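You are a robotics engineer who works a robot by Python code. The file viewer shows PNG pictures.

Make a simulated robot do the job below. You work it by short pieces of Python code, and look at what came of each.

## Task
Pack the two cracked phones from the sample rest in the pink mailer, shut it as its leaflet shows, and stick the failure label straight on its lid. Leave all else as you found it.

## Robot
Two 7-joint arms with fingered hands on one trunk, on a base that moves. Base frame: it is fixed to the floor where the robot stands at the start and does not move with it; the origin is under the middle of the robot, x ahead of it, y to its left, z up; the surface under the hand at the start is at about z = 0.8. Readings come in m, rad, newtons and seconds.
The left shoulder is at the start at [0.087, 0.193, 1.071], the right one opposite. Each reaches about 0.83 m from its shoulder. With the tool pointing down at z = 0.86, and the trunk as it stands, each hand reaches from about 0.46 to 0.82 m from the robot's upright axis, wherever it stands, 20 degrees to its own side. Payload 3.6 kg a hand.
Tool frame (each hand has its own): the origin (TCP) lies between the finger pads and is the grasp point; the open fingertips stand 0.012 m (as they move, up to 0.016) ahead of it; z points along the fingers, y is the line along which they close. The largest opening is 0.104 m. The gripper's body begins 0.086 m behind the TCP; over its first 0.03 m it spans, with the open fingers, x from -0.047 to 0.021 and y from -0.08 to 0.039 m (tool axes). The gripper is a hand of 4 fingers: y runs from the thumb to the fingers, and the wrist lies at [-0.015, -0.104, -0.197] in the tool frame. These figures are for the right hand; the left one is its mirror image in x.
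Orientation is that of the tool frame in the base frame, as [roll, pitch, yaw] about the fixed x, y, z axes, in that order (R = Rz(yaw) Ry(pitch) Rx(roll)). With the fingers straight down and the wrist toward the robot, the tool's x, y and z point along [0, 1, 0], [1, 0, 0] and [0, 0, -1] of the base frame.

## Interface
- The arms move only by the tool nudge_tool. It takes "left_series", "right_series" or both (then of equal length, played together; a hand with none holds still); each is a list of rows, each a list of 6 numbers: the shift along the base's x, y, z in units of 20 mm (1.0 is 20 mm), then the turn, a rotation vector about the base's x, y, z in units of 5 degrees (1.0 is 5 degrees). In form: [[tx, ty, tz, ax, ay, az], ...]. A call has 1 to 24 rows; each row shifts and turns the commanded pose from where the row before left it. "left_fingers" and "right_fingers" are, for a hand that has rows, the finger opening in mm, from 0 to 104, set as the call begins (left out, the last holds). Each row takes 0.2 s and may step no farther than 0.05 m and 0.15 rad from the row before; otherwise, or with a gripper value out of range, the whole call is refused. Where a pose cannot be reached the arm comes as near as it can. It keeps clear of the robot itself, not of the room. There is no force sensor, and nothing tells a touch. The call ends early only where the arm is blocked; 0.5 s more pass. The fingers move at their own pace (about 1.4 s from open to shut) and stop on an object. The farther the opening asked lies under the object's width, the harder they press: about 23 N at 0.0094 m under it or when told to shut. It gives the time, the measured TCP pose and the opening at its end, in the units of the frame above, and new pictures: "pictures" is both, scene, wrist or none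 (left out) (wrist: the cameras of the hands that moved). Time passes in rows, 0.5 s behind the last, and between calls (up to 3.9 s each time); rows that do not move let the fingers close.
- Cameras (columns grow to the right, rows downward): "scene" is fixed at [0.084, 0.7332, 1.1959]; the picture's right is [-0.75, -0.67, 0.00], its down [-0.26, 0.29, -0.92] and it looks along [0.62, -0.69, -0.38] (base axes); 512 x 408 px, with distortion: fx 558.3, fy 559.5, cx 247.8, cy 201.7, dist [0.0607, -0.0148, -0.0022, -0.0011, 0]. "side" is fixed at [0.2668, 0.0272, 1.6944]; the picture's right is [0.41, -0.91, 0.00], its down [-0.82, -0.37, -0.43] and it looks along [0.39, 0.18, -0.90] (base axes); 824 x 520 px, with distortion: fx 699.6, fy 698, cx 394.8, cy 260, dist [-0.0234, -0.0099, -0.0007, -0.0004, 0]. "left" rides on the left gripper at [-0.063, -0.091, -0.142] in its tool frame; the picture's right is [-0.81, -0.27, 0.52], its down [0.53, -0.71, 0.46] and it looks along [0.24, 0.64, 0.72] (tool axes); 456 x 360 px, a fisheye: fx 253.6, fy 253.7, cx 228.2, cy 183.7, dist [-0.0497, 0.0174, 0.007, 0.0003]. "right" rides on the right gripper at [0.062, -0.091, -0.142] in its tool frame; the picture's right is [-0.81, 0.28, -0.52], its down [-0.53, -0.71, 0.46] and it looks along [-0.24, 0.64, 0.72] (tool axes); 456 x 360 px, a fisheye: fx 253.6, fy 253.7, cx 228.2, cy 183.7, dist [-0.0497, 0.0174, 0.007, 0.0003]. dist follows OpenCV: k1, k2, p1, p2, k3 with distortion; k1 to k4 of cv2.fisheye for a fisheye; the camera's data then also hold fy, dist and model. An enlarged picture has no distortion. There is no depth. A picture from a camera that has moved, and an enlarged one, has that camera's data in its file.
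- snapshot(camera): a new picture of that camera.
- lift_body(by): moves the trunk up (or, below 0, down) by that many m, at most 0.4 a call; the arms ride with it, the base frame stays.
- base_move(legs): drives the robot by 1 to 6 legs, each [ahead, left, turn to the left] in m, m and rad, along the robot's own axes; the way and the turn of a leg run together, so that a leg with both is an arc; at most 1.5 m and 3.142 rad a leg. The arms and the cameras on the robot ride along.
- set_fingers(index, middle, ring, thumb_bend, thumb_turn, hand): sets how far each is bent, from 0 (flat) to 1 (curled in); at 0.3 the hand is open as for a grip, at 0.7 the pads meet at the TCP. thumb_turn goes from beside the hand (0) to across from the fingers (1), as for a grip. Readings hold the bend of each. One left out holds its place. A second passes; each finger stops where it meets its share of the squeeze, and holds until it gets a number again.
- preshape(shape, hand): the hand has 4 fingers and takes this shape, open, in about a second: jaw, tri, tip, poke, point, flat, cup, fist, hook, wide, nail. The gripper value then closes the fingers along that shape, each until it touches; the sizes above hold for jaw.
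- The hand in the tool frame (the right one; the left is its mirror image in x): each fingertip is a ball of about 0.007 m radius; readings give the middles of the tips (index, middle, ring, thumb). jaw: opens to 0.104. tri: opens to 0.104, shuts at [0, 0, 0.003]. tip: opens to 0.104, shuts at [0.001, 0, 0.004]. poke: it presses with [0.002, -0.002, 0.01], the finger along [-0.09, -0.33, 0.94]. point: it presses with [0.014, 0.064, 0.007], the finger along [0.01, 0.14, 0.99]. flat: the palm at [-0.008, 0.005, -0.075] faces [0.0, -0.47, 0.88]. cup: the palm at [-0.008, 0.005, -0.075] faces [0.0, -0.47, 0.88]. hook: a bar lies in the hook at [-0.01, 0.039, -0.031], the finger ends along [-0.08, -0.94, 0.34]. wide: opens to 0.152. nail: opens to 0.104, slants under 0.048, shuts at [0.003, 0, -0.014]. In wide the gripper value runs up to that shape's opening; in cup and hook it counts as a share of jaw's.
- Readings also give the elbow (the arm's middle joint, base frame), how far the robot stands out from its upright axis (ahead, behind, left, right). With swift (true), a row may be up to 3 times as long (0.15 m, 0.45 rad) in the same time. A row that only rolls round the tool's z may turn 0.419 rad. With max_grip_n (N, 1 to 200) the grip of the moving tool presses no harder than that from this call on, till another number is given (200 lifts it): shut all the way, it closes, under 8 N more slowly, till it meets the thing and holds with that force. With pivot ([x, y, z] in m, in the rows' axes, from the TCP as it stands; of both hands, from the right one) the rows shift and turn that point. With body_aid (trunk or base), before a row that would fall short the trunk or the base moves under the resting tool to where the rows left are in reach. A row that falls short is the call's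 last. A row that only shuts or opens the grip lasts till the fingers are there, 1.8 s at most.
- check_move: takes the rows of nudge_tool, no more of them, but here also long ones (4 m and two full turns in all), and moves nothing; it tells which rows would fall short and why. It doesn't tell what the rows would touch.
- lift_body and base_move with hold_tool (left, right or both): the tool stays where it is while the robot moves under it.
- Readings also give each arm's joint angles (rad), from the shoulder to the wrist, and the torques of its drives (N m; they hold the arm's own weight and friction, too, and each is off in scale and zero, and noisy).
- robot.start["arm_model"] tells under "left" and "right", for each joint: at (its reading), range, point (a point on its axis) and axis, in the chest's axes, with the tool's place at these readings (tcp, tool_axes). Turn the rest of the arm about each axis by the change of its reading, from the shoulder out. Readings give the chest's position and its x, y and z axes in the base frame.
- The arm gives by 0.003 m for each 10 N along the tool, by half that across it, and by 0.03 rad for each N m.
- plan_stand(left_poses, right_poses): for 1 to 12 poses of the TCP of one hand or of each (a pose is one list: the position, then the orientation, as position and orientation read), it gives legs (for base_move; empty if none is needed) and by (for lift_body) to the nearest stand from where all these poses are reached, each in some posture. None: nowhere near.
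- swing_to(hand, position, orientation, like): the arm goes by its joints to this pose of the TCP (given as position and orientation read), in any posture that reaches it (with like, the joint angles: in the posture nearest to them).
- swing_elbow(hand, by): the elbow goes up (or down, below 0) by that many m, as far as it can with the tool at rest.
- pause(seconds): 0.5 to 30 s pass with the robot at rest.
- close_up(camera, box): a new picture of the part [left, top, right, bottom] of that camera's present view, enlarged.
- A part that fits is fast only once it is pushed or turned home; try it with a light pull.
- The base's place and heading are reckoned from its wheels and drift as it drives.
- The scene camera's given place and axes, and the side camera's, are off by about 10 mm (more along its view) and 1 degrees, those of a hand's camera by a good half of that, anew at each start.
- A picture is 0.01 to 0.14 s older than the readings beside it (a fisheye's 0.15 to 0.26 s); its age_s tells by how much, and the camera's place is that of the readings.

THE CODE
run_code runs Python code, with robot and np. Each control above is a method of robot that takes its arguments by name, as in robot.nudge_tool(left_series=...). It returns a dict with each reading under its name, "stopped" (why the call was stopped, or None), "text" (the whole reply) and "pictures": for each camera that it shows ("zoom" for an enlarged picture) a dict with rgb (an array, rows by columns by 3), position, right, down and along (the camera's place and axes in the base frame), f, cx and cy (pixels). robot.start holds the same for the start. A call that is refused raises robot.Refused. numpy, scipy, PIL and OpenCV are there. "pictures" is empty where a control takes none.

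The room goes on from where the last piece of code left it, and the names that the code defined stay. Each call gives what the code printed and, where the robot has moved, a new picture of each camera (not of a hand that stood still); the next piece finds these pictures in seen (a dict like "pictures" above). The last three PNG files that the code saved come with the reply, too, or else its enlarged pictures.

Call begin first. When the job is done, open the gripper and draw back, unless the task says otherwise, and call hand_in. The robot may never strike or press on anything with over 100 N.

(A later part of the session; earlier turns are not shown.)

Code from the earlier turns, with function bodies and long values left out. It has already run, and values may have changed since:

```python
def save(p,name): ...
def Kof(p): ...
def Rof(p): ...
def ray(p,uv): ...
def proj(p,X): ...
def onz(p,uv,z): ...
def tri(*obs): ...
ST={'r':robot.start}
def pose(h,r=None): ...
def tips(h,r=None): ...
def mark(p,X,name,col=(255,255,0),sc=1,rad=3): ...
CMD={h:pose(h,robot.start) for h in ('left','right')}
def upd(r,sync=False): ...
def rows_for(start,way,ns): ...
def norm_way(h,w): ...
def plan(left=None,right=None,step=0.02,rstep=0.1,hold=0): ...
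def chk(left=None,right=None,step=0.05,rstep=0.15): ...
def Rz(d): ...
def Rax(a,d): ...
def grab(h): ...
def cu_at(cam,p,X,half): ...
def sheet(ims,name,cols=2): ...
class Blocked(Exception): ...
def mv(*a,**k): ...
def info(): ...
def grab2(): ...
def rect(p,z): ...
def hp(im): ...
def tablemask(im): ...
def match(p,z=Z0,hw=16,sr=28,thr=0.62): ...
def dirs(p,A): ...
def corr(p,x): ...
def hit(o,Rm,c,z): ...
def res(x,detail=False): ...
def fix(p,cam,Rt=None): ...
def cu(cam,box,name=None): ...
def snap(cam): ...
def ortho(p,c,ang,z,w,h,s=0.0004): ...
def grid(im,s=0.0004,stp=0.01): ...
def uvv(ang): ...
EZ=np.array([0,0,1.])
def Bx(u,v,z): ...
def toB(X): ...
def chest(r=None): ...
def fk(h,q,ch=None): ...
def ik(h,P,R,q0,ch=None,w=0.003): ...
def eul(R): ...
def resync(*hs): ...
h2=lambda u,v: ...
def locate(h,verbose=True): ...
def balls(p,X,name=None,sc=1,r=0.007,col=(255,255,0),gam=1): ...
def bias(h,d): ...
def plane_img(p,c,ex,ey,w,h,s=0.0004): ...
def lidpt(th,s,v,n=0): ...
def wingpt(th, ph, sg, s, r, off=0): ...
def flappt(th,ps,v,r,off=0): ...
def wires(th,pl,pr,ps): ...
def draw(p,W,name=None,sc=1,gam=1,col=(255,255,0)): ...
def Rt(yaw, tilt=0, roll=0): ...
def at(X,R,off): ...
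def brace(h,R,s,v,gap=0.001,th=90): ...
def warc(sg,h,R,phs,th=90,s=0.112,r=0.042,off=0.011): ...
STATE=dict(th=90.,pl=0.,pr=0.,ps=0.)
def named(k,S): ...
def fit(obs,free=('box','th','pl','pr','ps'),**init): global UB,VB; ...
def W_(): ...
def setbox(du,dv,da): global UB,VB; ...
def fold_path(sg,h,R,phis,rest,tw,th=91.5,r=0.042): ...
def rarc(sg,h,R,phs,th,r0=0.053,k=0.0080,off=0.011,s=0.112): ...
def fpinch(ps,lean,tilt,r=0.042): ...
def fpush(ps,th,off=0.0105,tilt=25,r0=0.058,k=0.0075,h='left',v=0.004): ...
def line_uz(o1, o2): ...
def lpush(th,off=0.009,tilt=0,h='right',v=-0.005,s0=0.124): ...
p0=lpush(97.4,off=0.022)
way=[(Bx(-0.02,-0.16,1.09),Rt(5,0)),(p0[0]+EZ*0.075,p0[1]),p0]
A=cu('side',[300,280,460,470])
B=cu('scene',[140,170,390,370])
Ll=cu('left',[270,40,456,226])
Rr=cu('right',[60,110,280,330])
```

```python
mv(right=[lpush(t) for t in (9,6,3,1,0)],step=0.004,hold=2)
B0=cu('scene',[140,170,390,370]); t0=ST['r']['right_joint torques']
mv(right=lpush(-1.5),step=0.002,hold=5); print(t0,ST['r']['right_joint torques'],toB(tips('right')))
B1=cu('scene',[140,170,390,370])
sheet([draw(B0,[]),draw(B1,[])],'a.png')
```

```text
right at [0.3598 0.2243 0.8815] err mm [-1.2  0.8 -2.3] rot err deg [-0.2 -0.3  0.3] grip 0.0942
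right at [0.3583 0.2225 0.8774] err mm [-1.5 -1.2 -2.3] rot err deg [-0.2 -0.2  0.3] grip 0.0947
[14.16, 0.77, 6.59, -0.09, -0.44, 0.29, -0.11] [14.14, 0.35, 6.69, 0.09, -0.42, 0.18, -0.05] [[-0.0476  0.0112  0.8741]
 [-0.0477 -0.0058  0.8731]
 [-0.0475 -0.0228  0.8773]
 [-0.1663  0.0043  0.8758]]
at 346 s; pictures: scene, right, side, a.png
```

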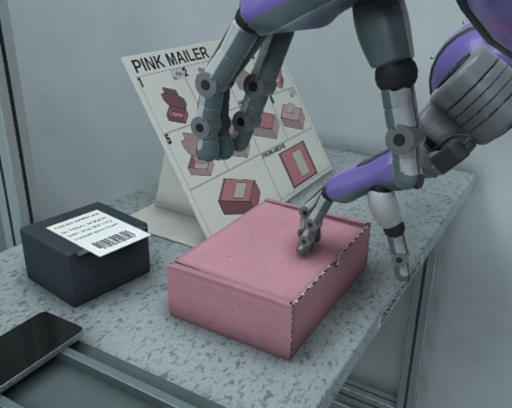

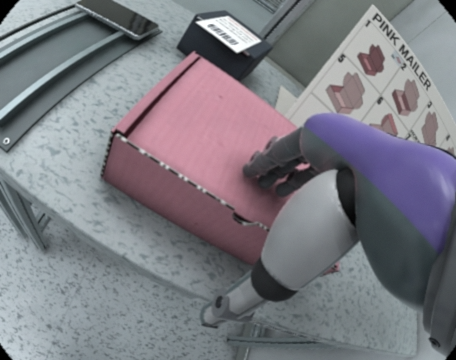

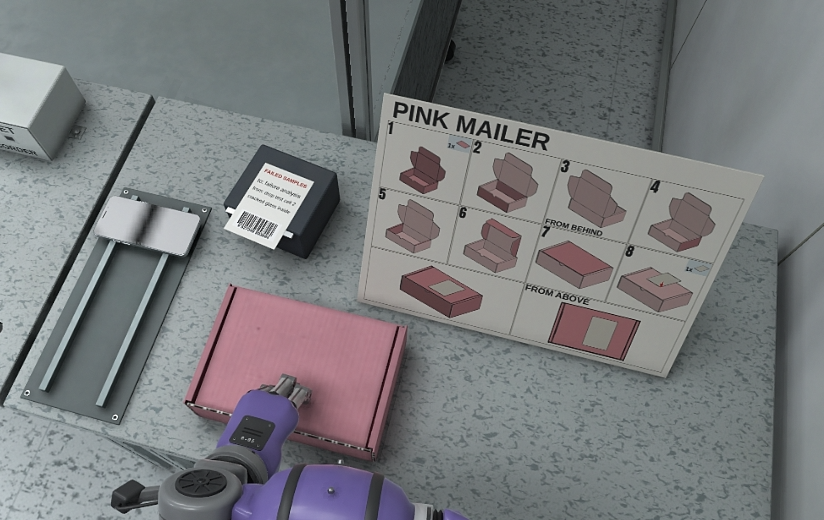

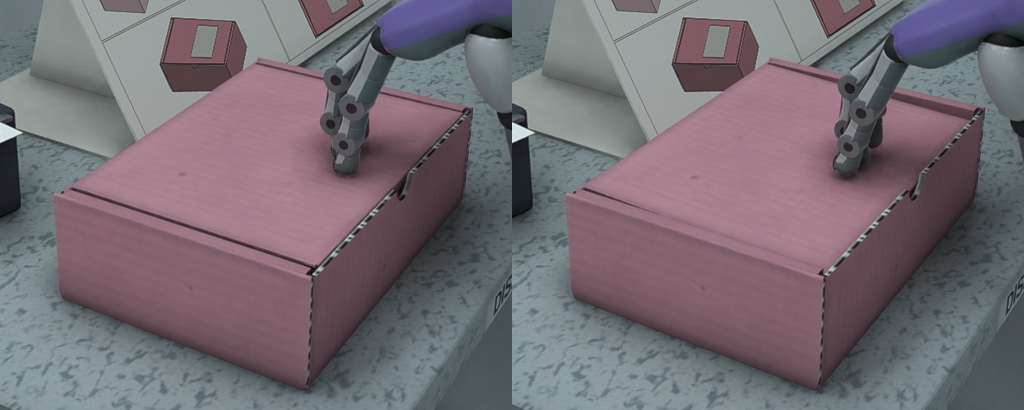

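```python
mv(right=[lpush(t) for t in (1,4,8,13)],step=0.004,hold=3)
B0=cu('scene',[140,170,390,370],'a.png')
```

```text
right at [0.3652 0.2252 0.9092] err mm [ 0.8  0.7 -2.3] rot err deg [-0.2 -0.1  0.3] grip 0.0947
at 350 s; pictures: scene, right, side, a.png
```

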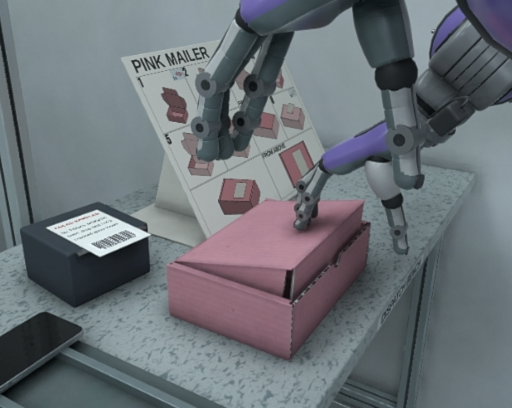

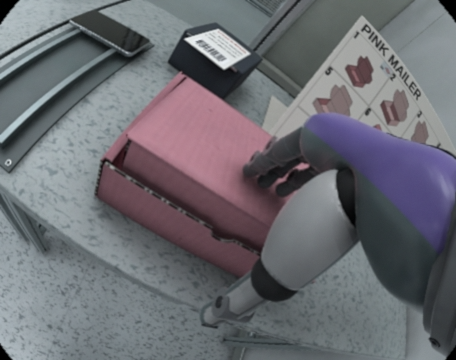

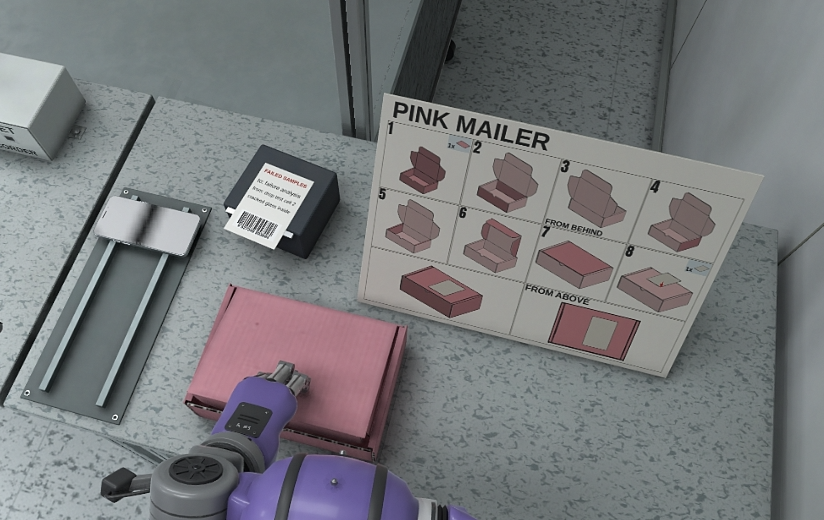

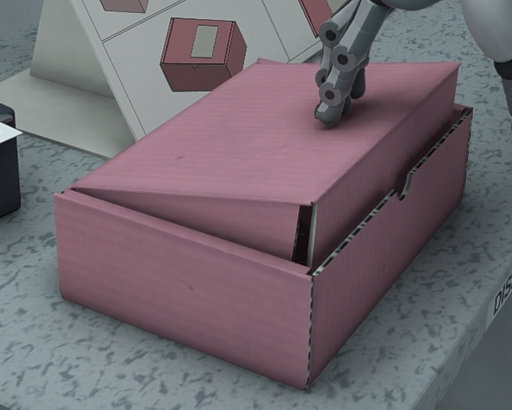

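```python
mv(right=[lpush(t) for t in (18,24,30,36,42,48)],step=0.006,hold=3)
B0=cu('scene',[140,120,390,370]); sheet([draw(B0,wires(30,93,88,106),sc=2)],'a.png',cols=1)
```

```text
right at [0.4036 0.229  0.9761] err mm [-0.3 -1.4 -1.2] rot err deg [-0.2 -0.1  0.3] grip 0.0947
at 357 s; pictures: scene, right, side, a.png
```

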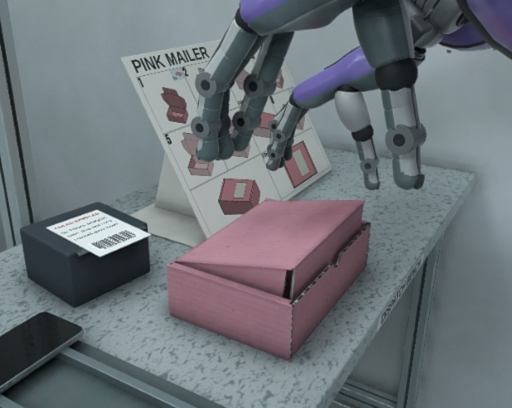

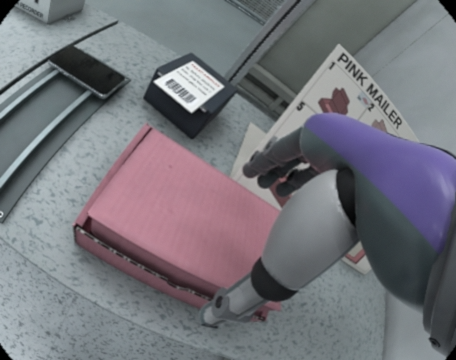

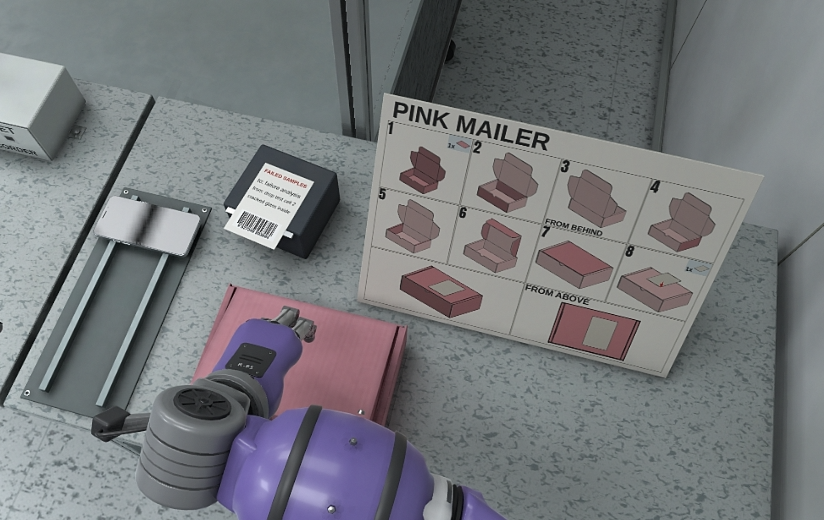

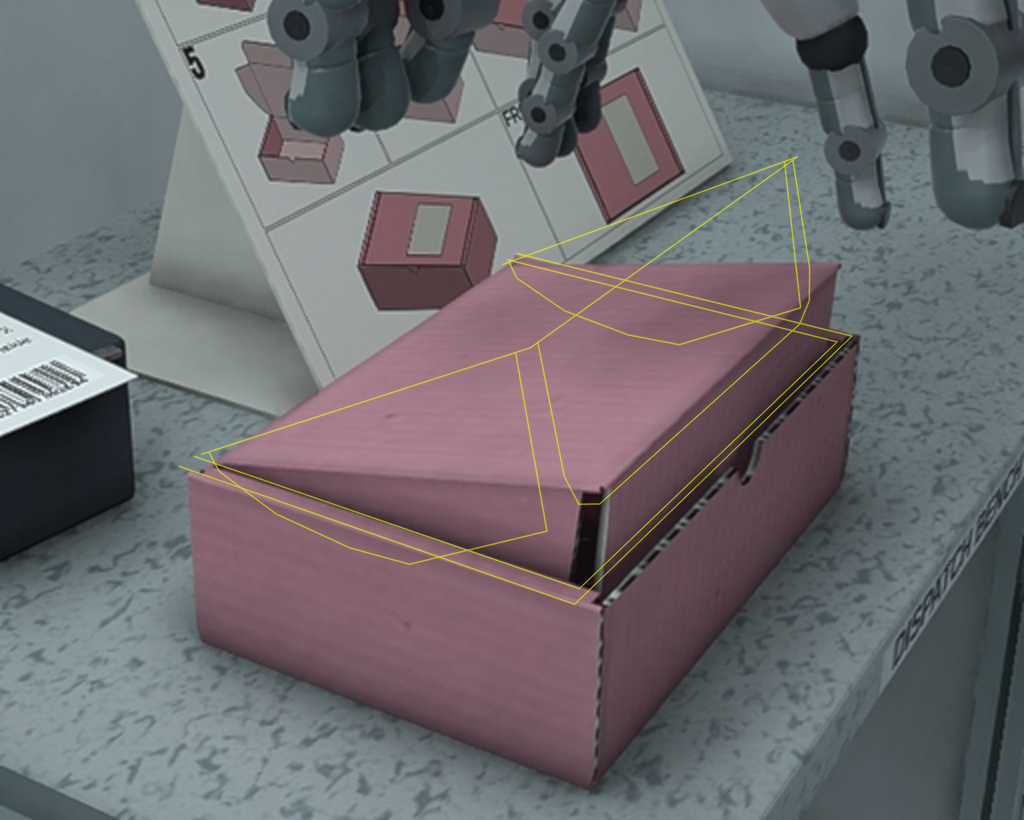

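```python
mv(right=[(Bx(-0.06,-0.08,1.02),Rt(0,0)),(Bx(-0.05,-0.22,1.0),Rt(8,0))],step=0.02)
A=cu('side',[160,250,440,480]); B=cu('scene',[140,170,390,370]); balls(A,[],'a.png'); balls(B,[],'b.png',sc=2)
```

```text
right at [0.4479 0.0083 0.9988] err mm [-0.1  0.  -1.2] rot err deg [-0.1  0.1  0.2] grip 0.0947
at 362 s; pictures: scene, right, side, a.png, b.png
```

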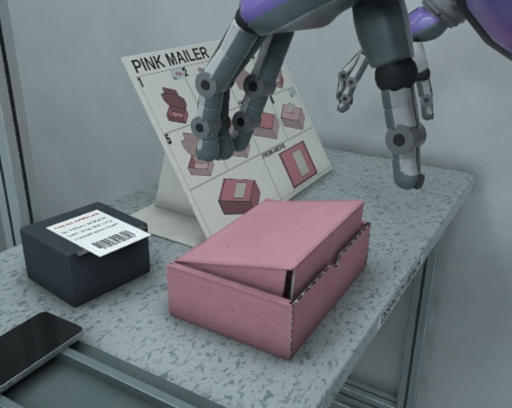

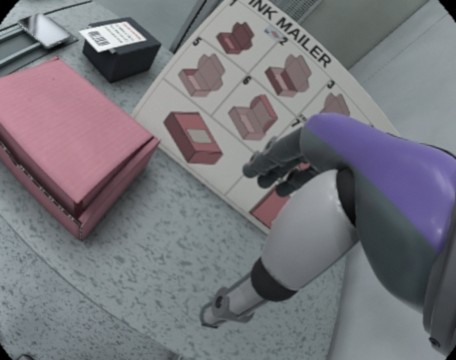

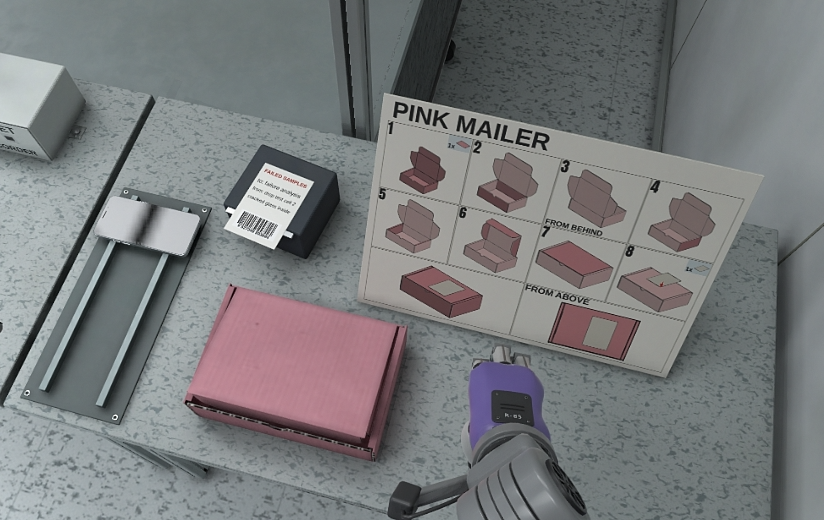

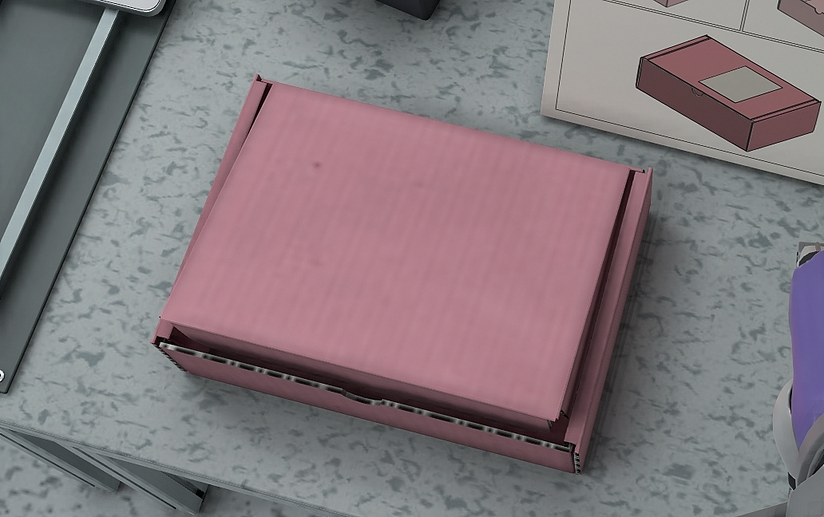

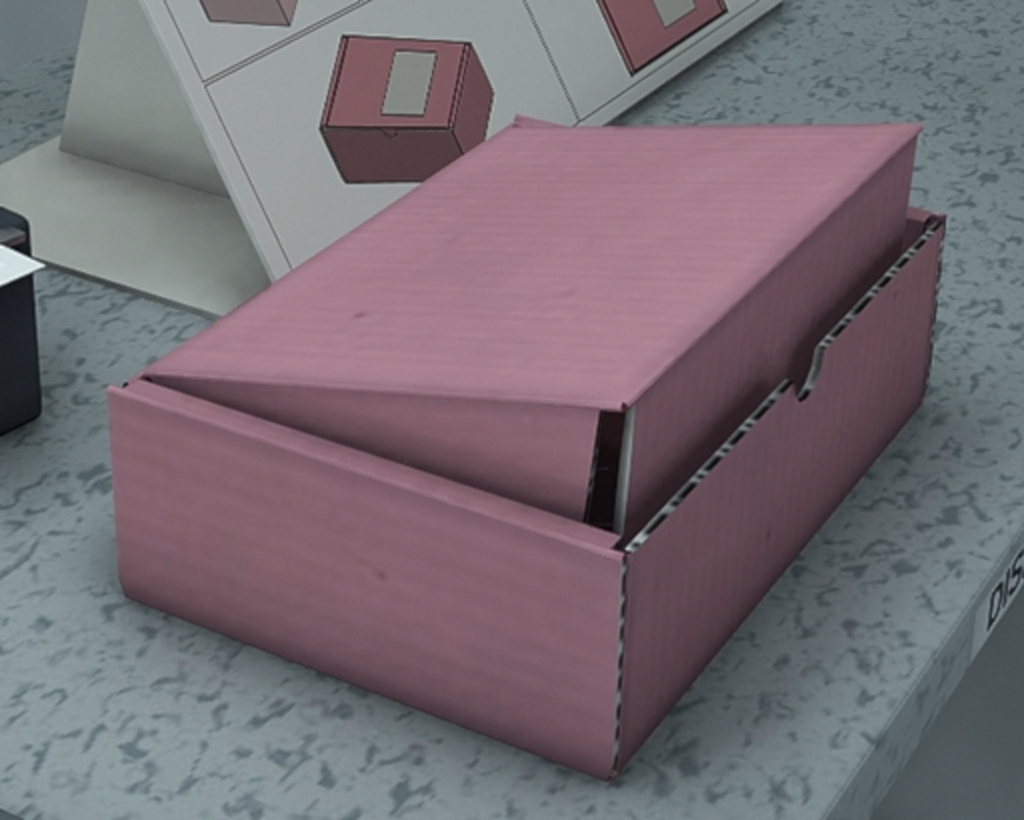

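```python
fit([(A,{'FL':(152,341),'FR':(586,448),'BR':(651,170),'BL':(257,76),'lR':(558,420),'lL':(160,318)}),(B,{'BL':h2(109,388),'FL':h2(619,552),'FR':h2(946,216),'lL':h2(627,408),'lR':h2(922,125)})],free=('box','th'),th=12)
print(toB(tri((A,(160,318)),(B,h2(627,408)))[0]),toB(tri((A,(558,420)),(B,h2(922,125)))[0]))
def flift(th,ps,r,tilt,off=0.0075,v=0.008):
    o=np.array(ST['r']['left_fingertips'])[1]
    return at(flappt(th,ps,v,r,off),Rt(0,tilt),o)
th=STATE['th']
pre=flift(th,106,0.019,30,off=0.022)
way=[(Bx(-0.15,0.12,1.0),Rt(0,20)),(pre[0]+EZ*0.05,pre[1]),pre,flift(th,106,0.019,30),flift(30,118,0.03,32),flift(60,120,0.035,45),flift(100,118,0.04,60)]
print(chk(left=way))
```

```text
box du,dv mm -7.0 5.6 dang 0.2 {'th': np.float64(12.6), 'pl': np.float64(92.8), 'pr': np.float64(87.9), 'ps': 106} res mm [ 0.9  0.8 -3.   2.6  0.9  0.4 -0.5  0.  -0.2 -1.1  1.9 -0.8  1.3  0.5  0.8  1.2 -0.4 -0.2 -1.6  0.  -1.6  1.1]
[-0.0737  0.1055  0.9062] [-0.0732 -0.105   0.9063]
left hand would fall short: row 3, 4, 5, 6, 7, 8, 9 (row 3: joint 4 at its end (1 is at the shoulder); short by 0.026 m and 0.052 rad; another posture of the arm reaches the last pose; with body_aid the robot looks for a place from which the rows are in reach)
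left fingertips at the last pose, as now bent (base frame): [[0.525, 0.234, 1.018], [0.523, 0.251, 1.018], [0.518, 0.268, 1.02], [0.464, 0.23, 0.917]]
at 364 s; pictures: scene, side
```

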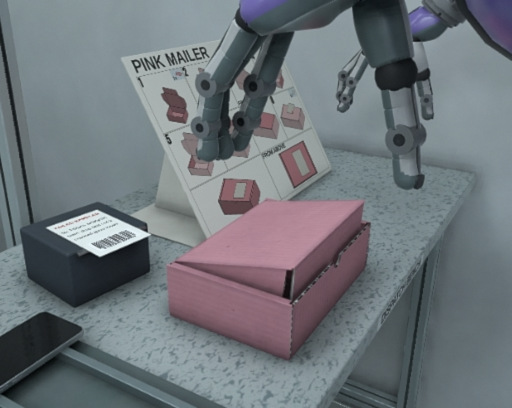

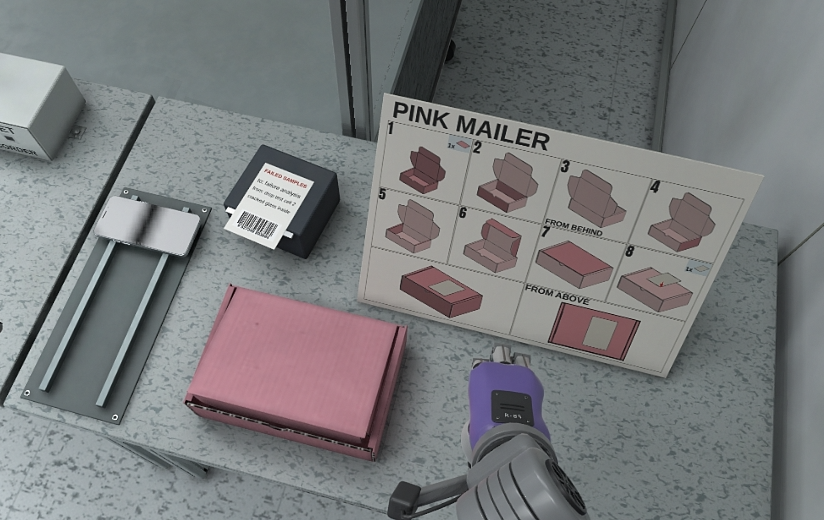

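```python
r=upd(robot.lift_body(by=0.12),sync=True); info(); print(r['chest axes'],r['left_position'],r['right_position'])
way[0]=(Bx(-0.13,0.06,1.02),Rt(0,10))
print(chk(left=way))
```

```text
left_elbow [0.0465, 0.6313, 1.1927]
right_elbow [0.2142, -0.2506, 1.1749]
stands out [0.605, 0.26, 0.529, 0.521]
robot x, y, heading [-0.1121, 0.1427, 0.173]
chest position [-0.0626, 0.1506, 1.1907]
left_joint angles [1.972, 1.033, -0.637, 2.145, 1.433, -1.981, 0.897]
right_joint angles [1.904, 1.012, -0.949, 1.95, -1.908, 1.588, -2.433]
[[0.8776, 0.1551, -0.4537], [-0.1741, 0.9847, 0.0], [0.4468, 0.0789, 0.8912]] [0.2658, 0.456, 1.1988] [0.448, 0.0079, 1.1166]
every row is in reach
left fingertips at the last pose, as now bent (base frame): [[0.523, 0.234, 1.019], [0.521, 0.251, 1.019], [0.516, 0.268, 1.021], [0.462, 0.23, 0.918]]
at 369 s; pictures: scene, right, left, side
```

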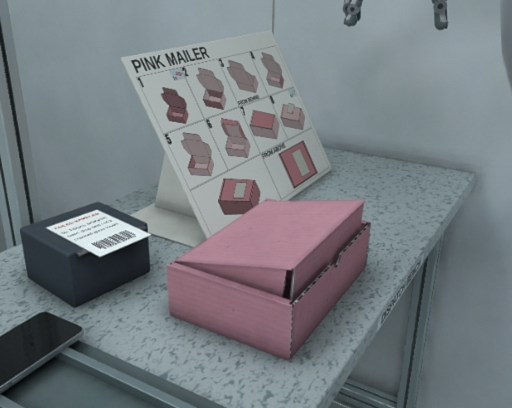

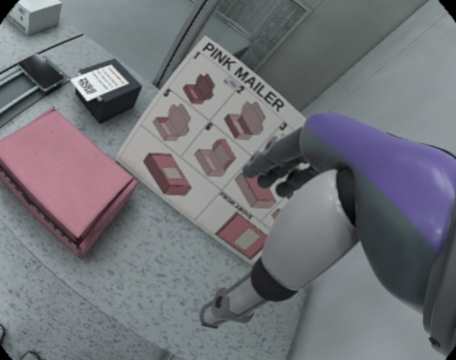

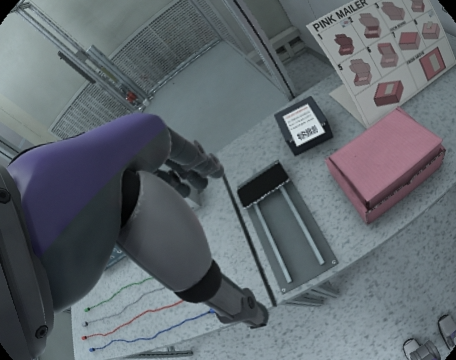

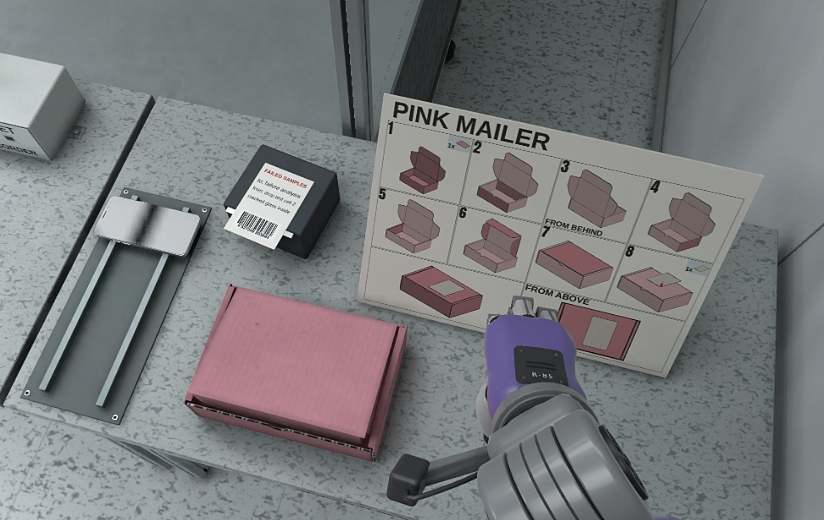

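```python
LABs=cu('side',[215,140,345,265]); LABc=cu('scene',[15,185,165,310]); LEAF=cu('side',[520,280,680,380])
mv(right=(Bx(-0.08,-0.22,1.03),Rt(8,0)),step=0.02)
mv(left=way[:2],step=0.025); resync('left')
mv(left=pre,step=0.01); print(toB(tips('left'))); info()
Rr=cu('right',[0,130,170,300]); balls(Rr,tips('left'),'a.png',sc=2)
B=cu('scene',[240,190,400,350]); balls(B,tips('left'),'b.png',sc=2)
```

```text
right at [0.4172 0.0023 1.0322] err mm [-0.6 -0.4  2.2] rot err deg [-0.3 -0.1 -0.3] grip 0.0947
left at [0.3143 0.2047 0.9083] err mm [-1.1  0.2  0.4] rot err deg [ 0.   0.1 -0.2] grip 0.0968
left at [0.3142 0.2052 0.8572] err mm [-1.2  0.7 -0.7] rot err deg [0.1 0.1 0.3] grip 0.0968
[[-0.0941 -0.0088  0.8837]
 [-0.0942  0.0091  0.8829]
 [-0.0958  0.0253  0.8862]
 [-0.1978 -0.0031  0.8266]]
left_elbow [0.1686, 0.4651, 1.0349]
right_elbow [0.1773, -0.28, 1.1484]
stands out [0.575, 0.26, 0.338, 0.541]
robot x, y, heading [-0.1121, 0.1427, 0.173]
chest position [-0.0627, 0.1511, 1.1918]
left_joint angles [1.564, 0.337, -1.943, 2.176, -0.199, -1.883, 1.866]
right_joint angles [1.686, 1.152, -0.988, 2.149, -2.016, 1.408, -2.358]
at 380 s; pictures: scene, right, left, side, a.png, b.png
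```

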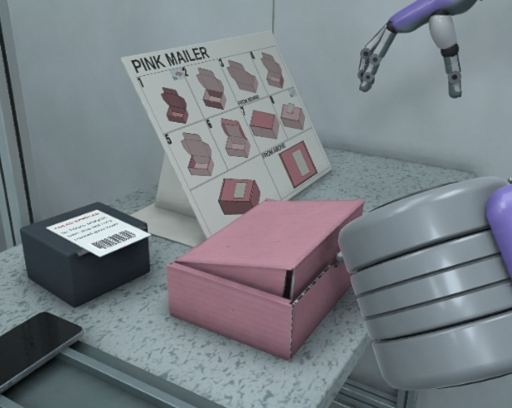

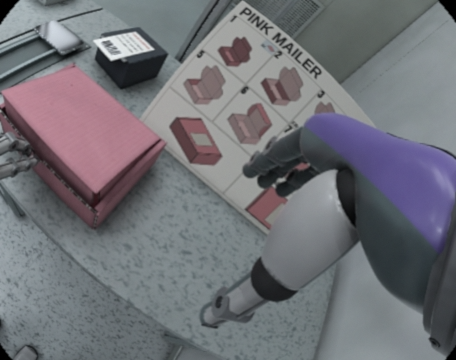

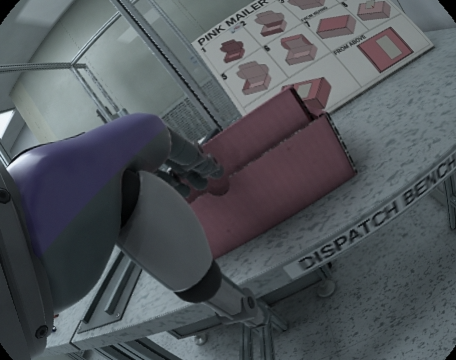

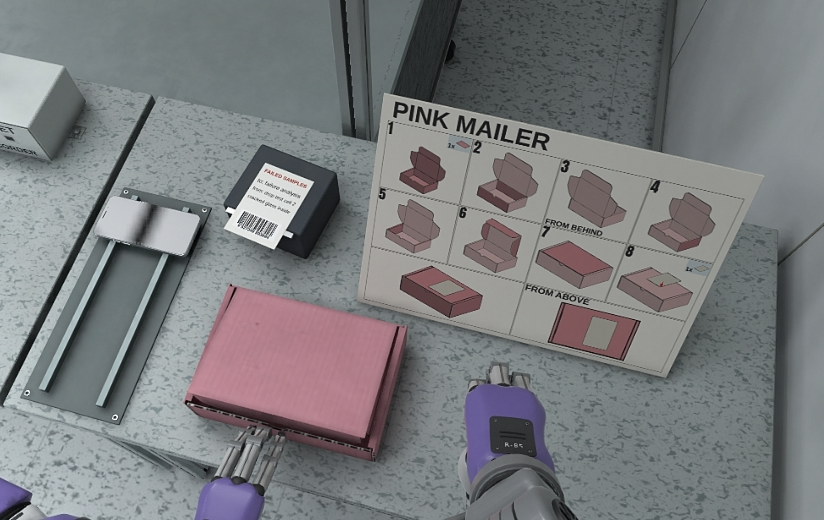

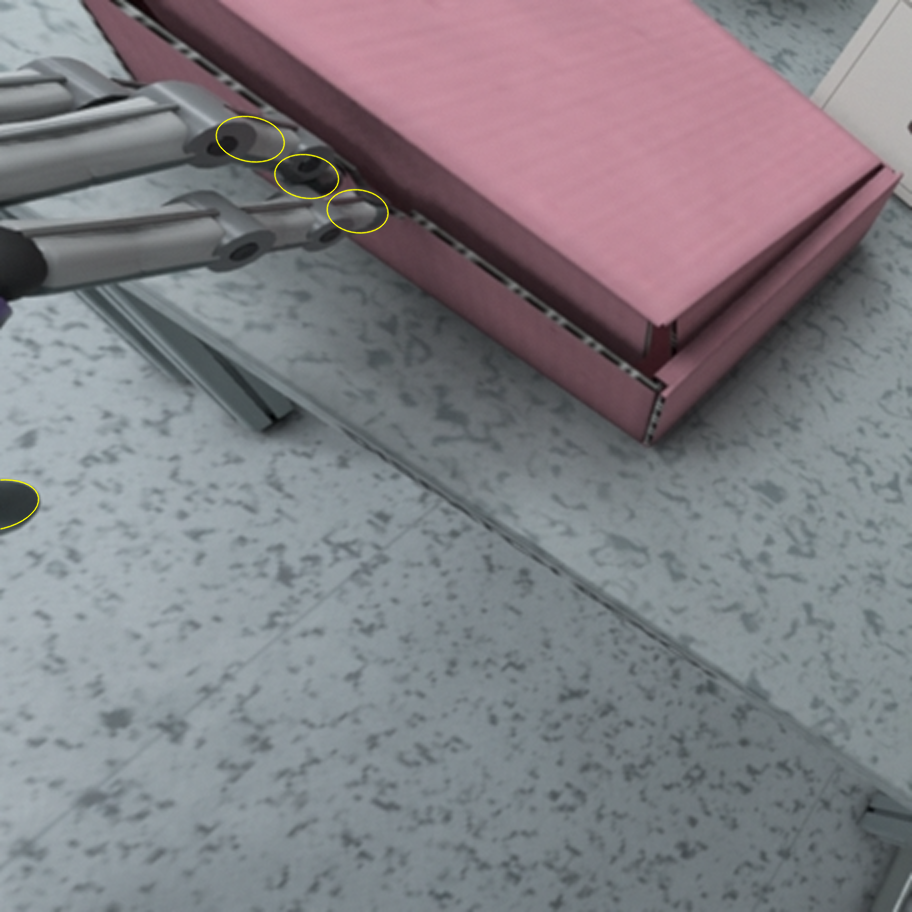

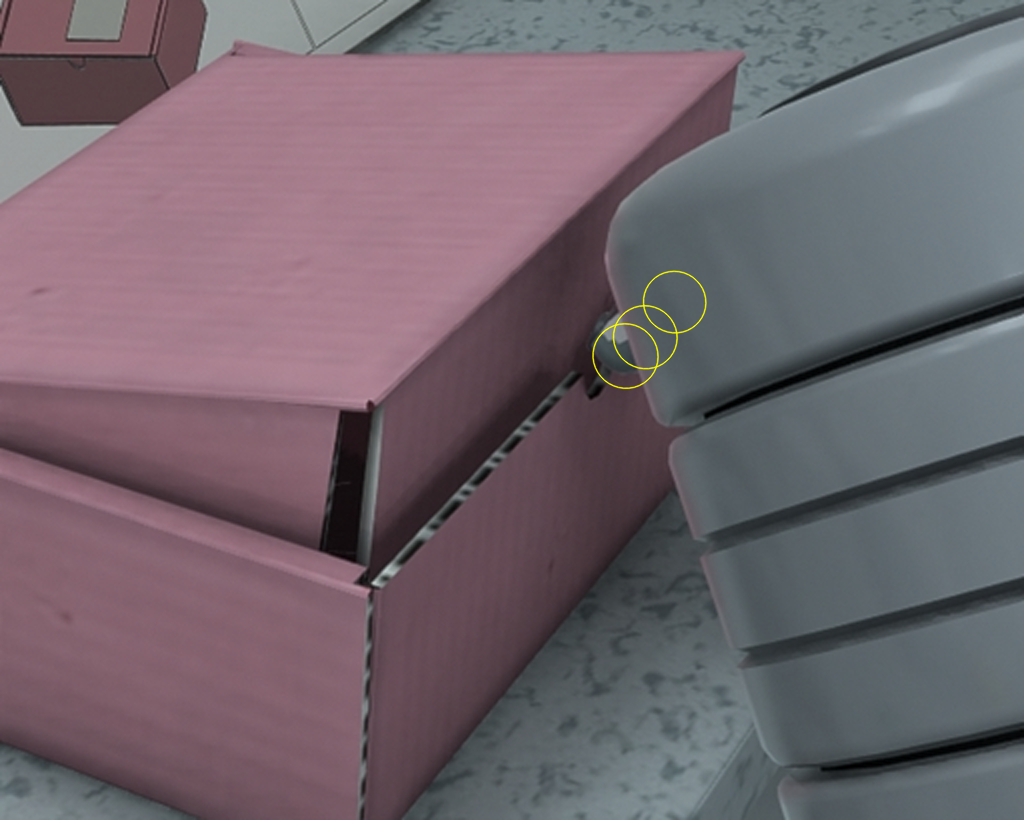

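```python
way=[flift(12.6,106,0.020,30,0.0035),flift(18,106,0.022,30,0.003),flift(25,106,0.027,31,0.001),flift(32,106,0.032,33,-0.001),flift(40,106,0.036,36,-0.002)]
mv(left=way,step=0.004,hold=1)
Rr=snap('right'); draw(Rr,wires(40,93,88,116),'a.png',sc=2)
B=cu('scene',[140,120,390,370]); draw(B,wires(40,93,88,116),'b.png',sc=2)
```

```text
left at [0.3571 0.2112 0.9039] err mm [-1.2 -0.9 -0.8] rot err deg [0.2 0.1 0.3] grip 0.0965
at 387 s; pictures: scene, left, side, a.png, b.png
```

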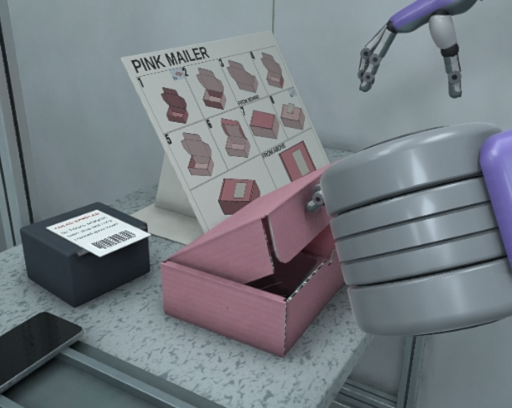

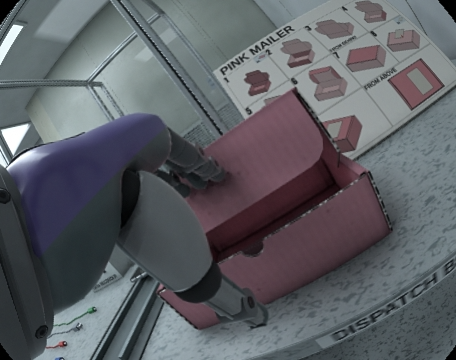

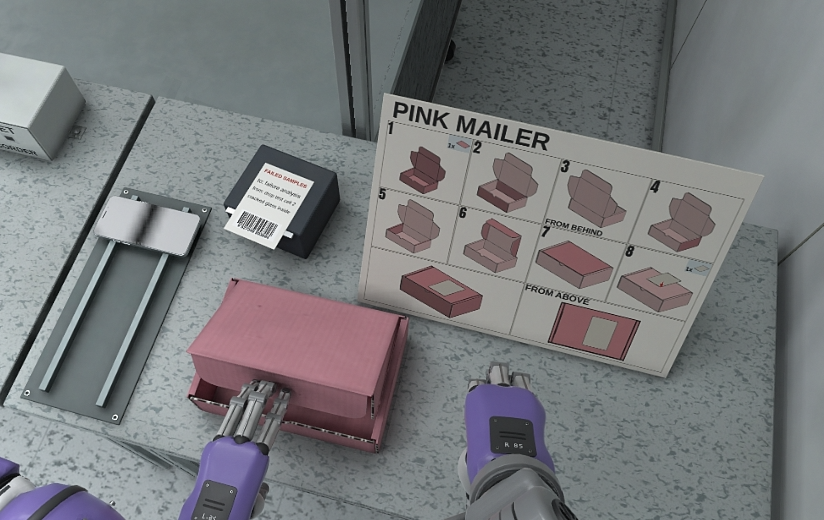

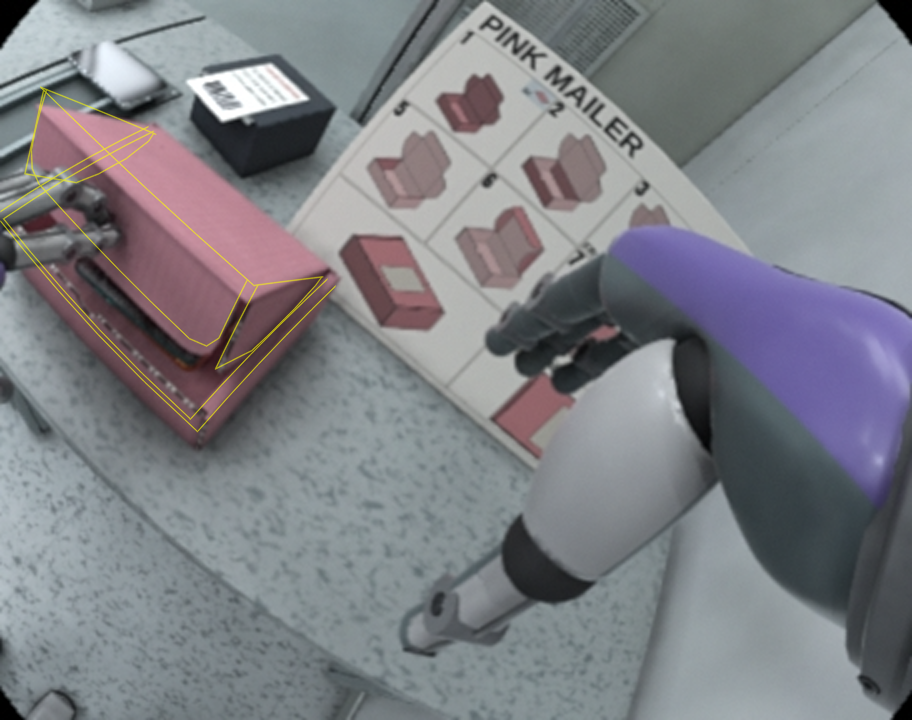

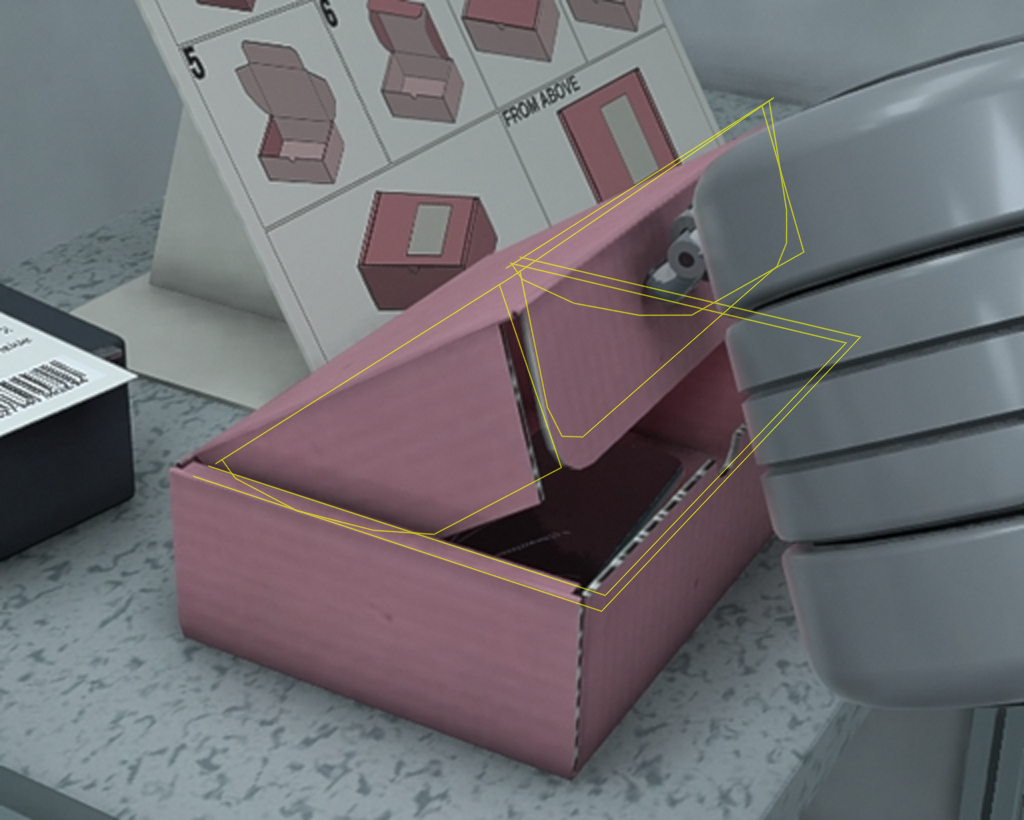

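```python
setbox(3,5,0.2)
P,R=CMD['left']; o=np.array(ST['r']['left_fingertips'])[1]
print(toB(P+R@o),toB(flappt(34,106,0.008,0.026,0.004)))
way=[flift(t,106,0.027+(t-36)*0.00013,36+(t-36)*0.45,0.0025) for t in (40,46,52,58,64,70)]
mv(left=way,step=0.006,hold=1)
Rr=snap('right'); draw(Rr,wires(70,93,88,112),'a.png',sc=2)
B=cu('scene',[120,80,410,370]); draw(B,wires(70,93,88,112),'b.png',sc=2)
```

```text
[-0.0626  0.0086  0.9359] [-0.0613  0.008   0.9332]
left at [0.4296 0.2238 0.9569] err mm [ 0.6 -0.   0.9] rot err deg [ 0.3 -0.3  0.3] grip 0.0957
at 394 s; pictures: scene, left, side, a.png, b.png
```

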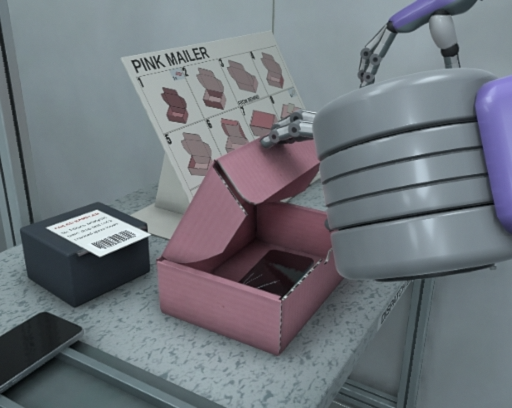

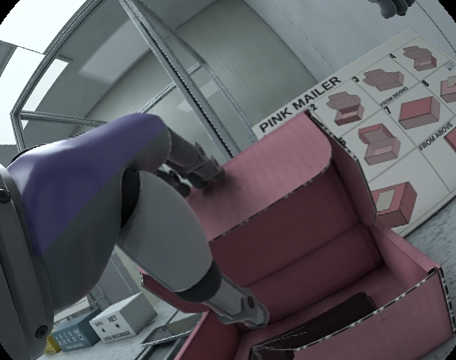

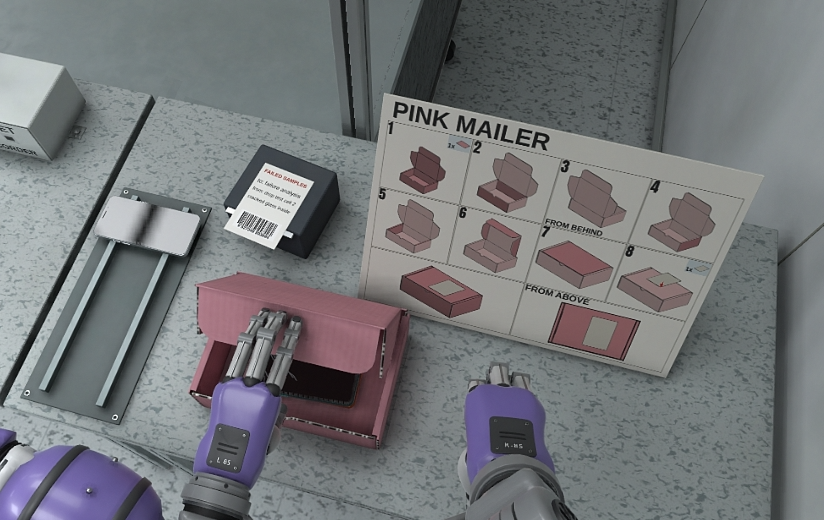

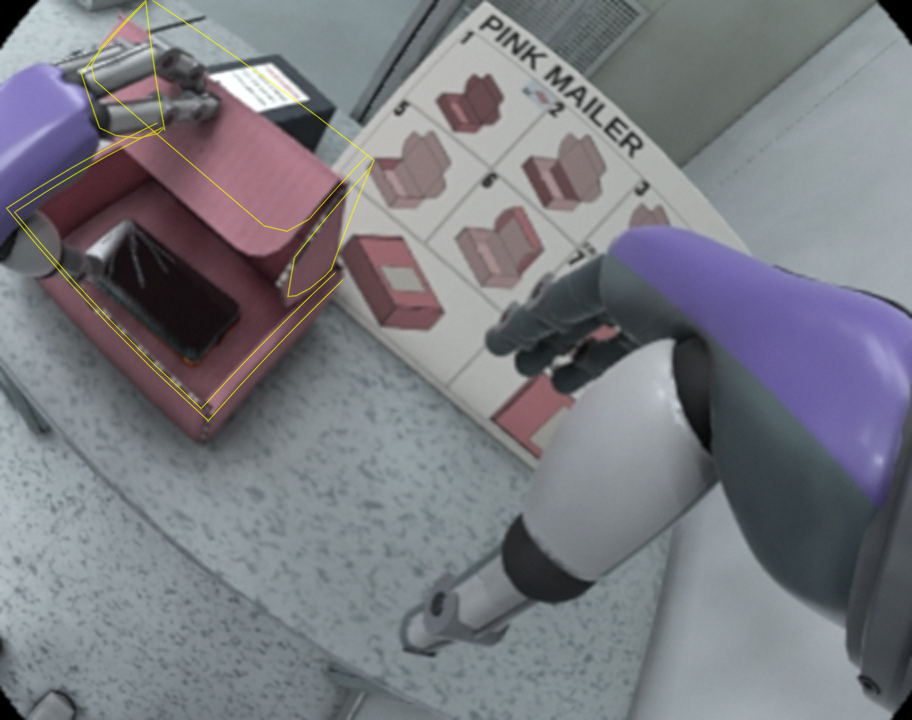

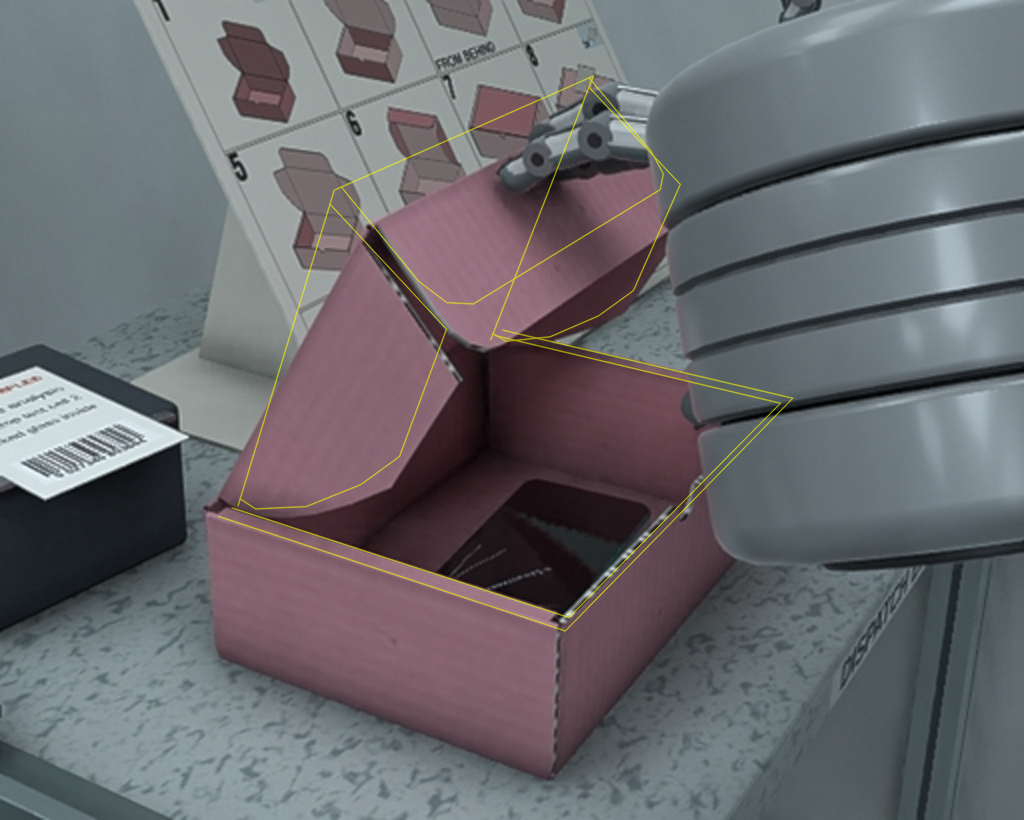

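```python
setbox(8,5,0.5)
way=[flift(58,106,0.012,51,0.006),flift(52,106,0.014,51,0.007),flift(47,106,0.016,51,0.010),flift(45,106,0.016,55,0.035)]
mv(left=way,step=0.006,hold=2)
A=cu('side',[160,230,440,480]); B=cu('scene',[120,80,410,370]); balls(A,[],'a.png'); balls(B,[],'b.png',sc=2)
```

```text
left at [0.3711 0.2129 0.9363] err mm [ 0.2 -0.7  0.4] rot err deg [ 0.3 -0.   0.1] grip 0.0958
at 400 s; pictures: scene, left, side, a.png, b.png
```

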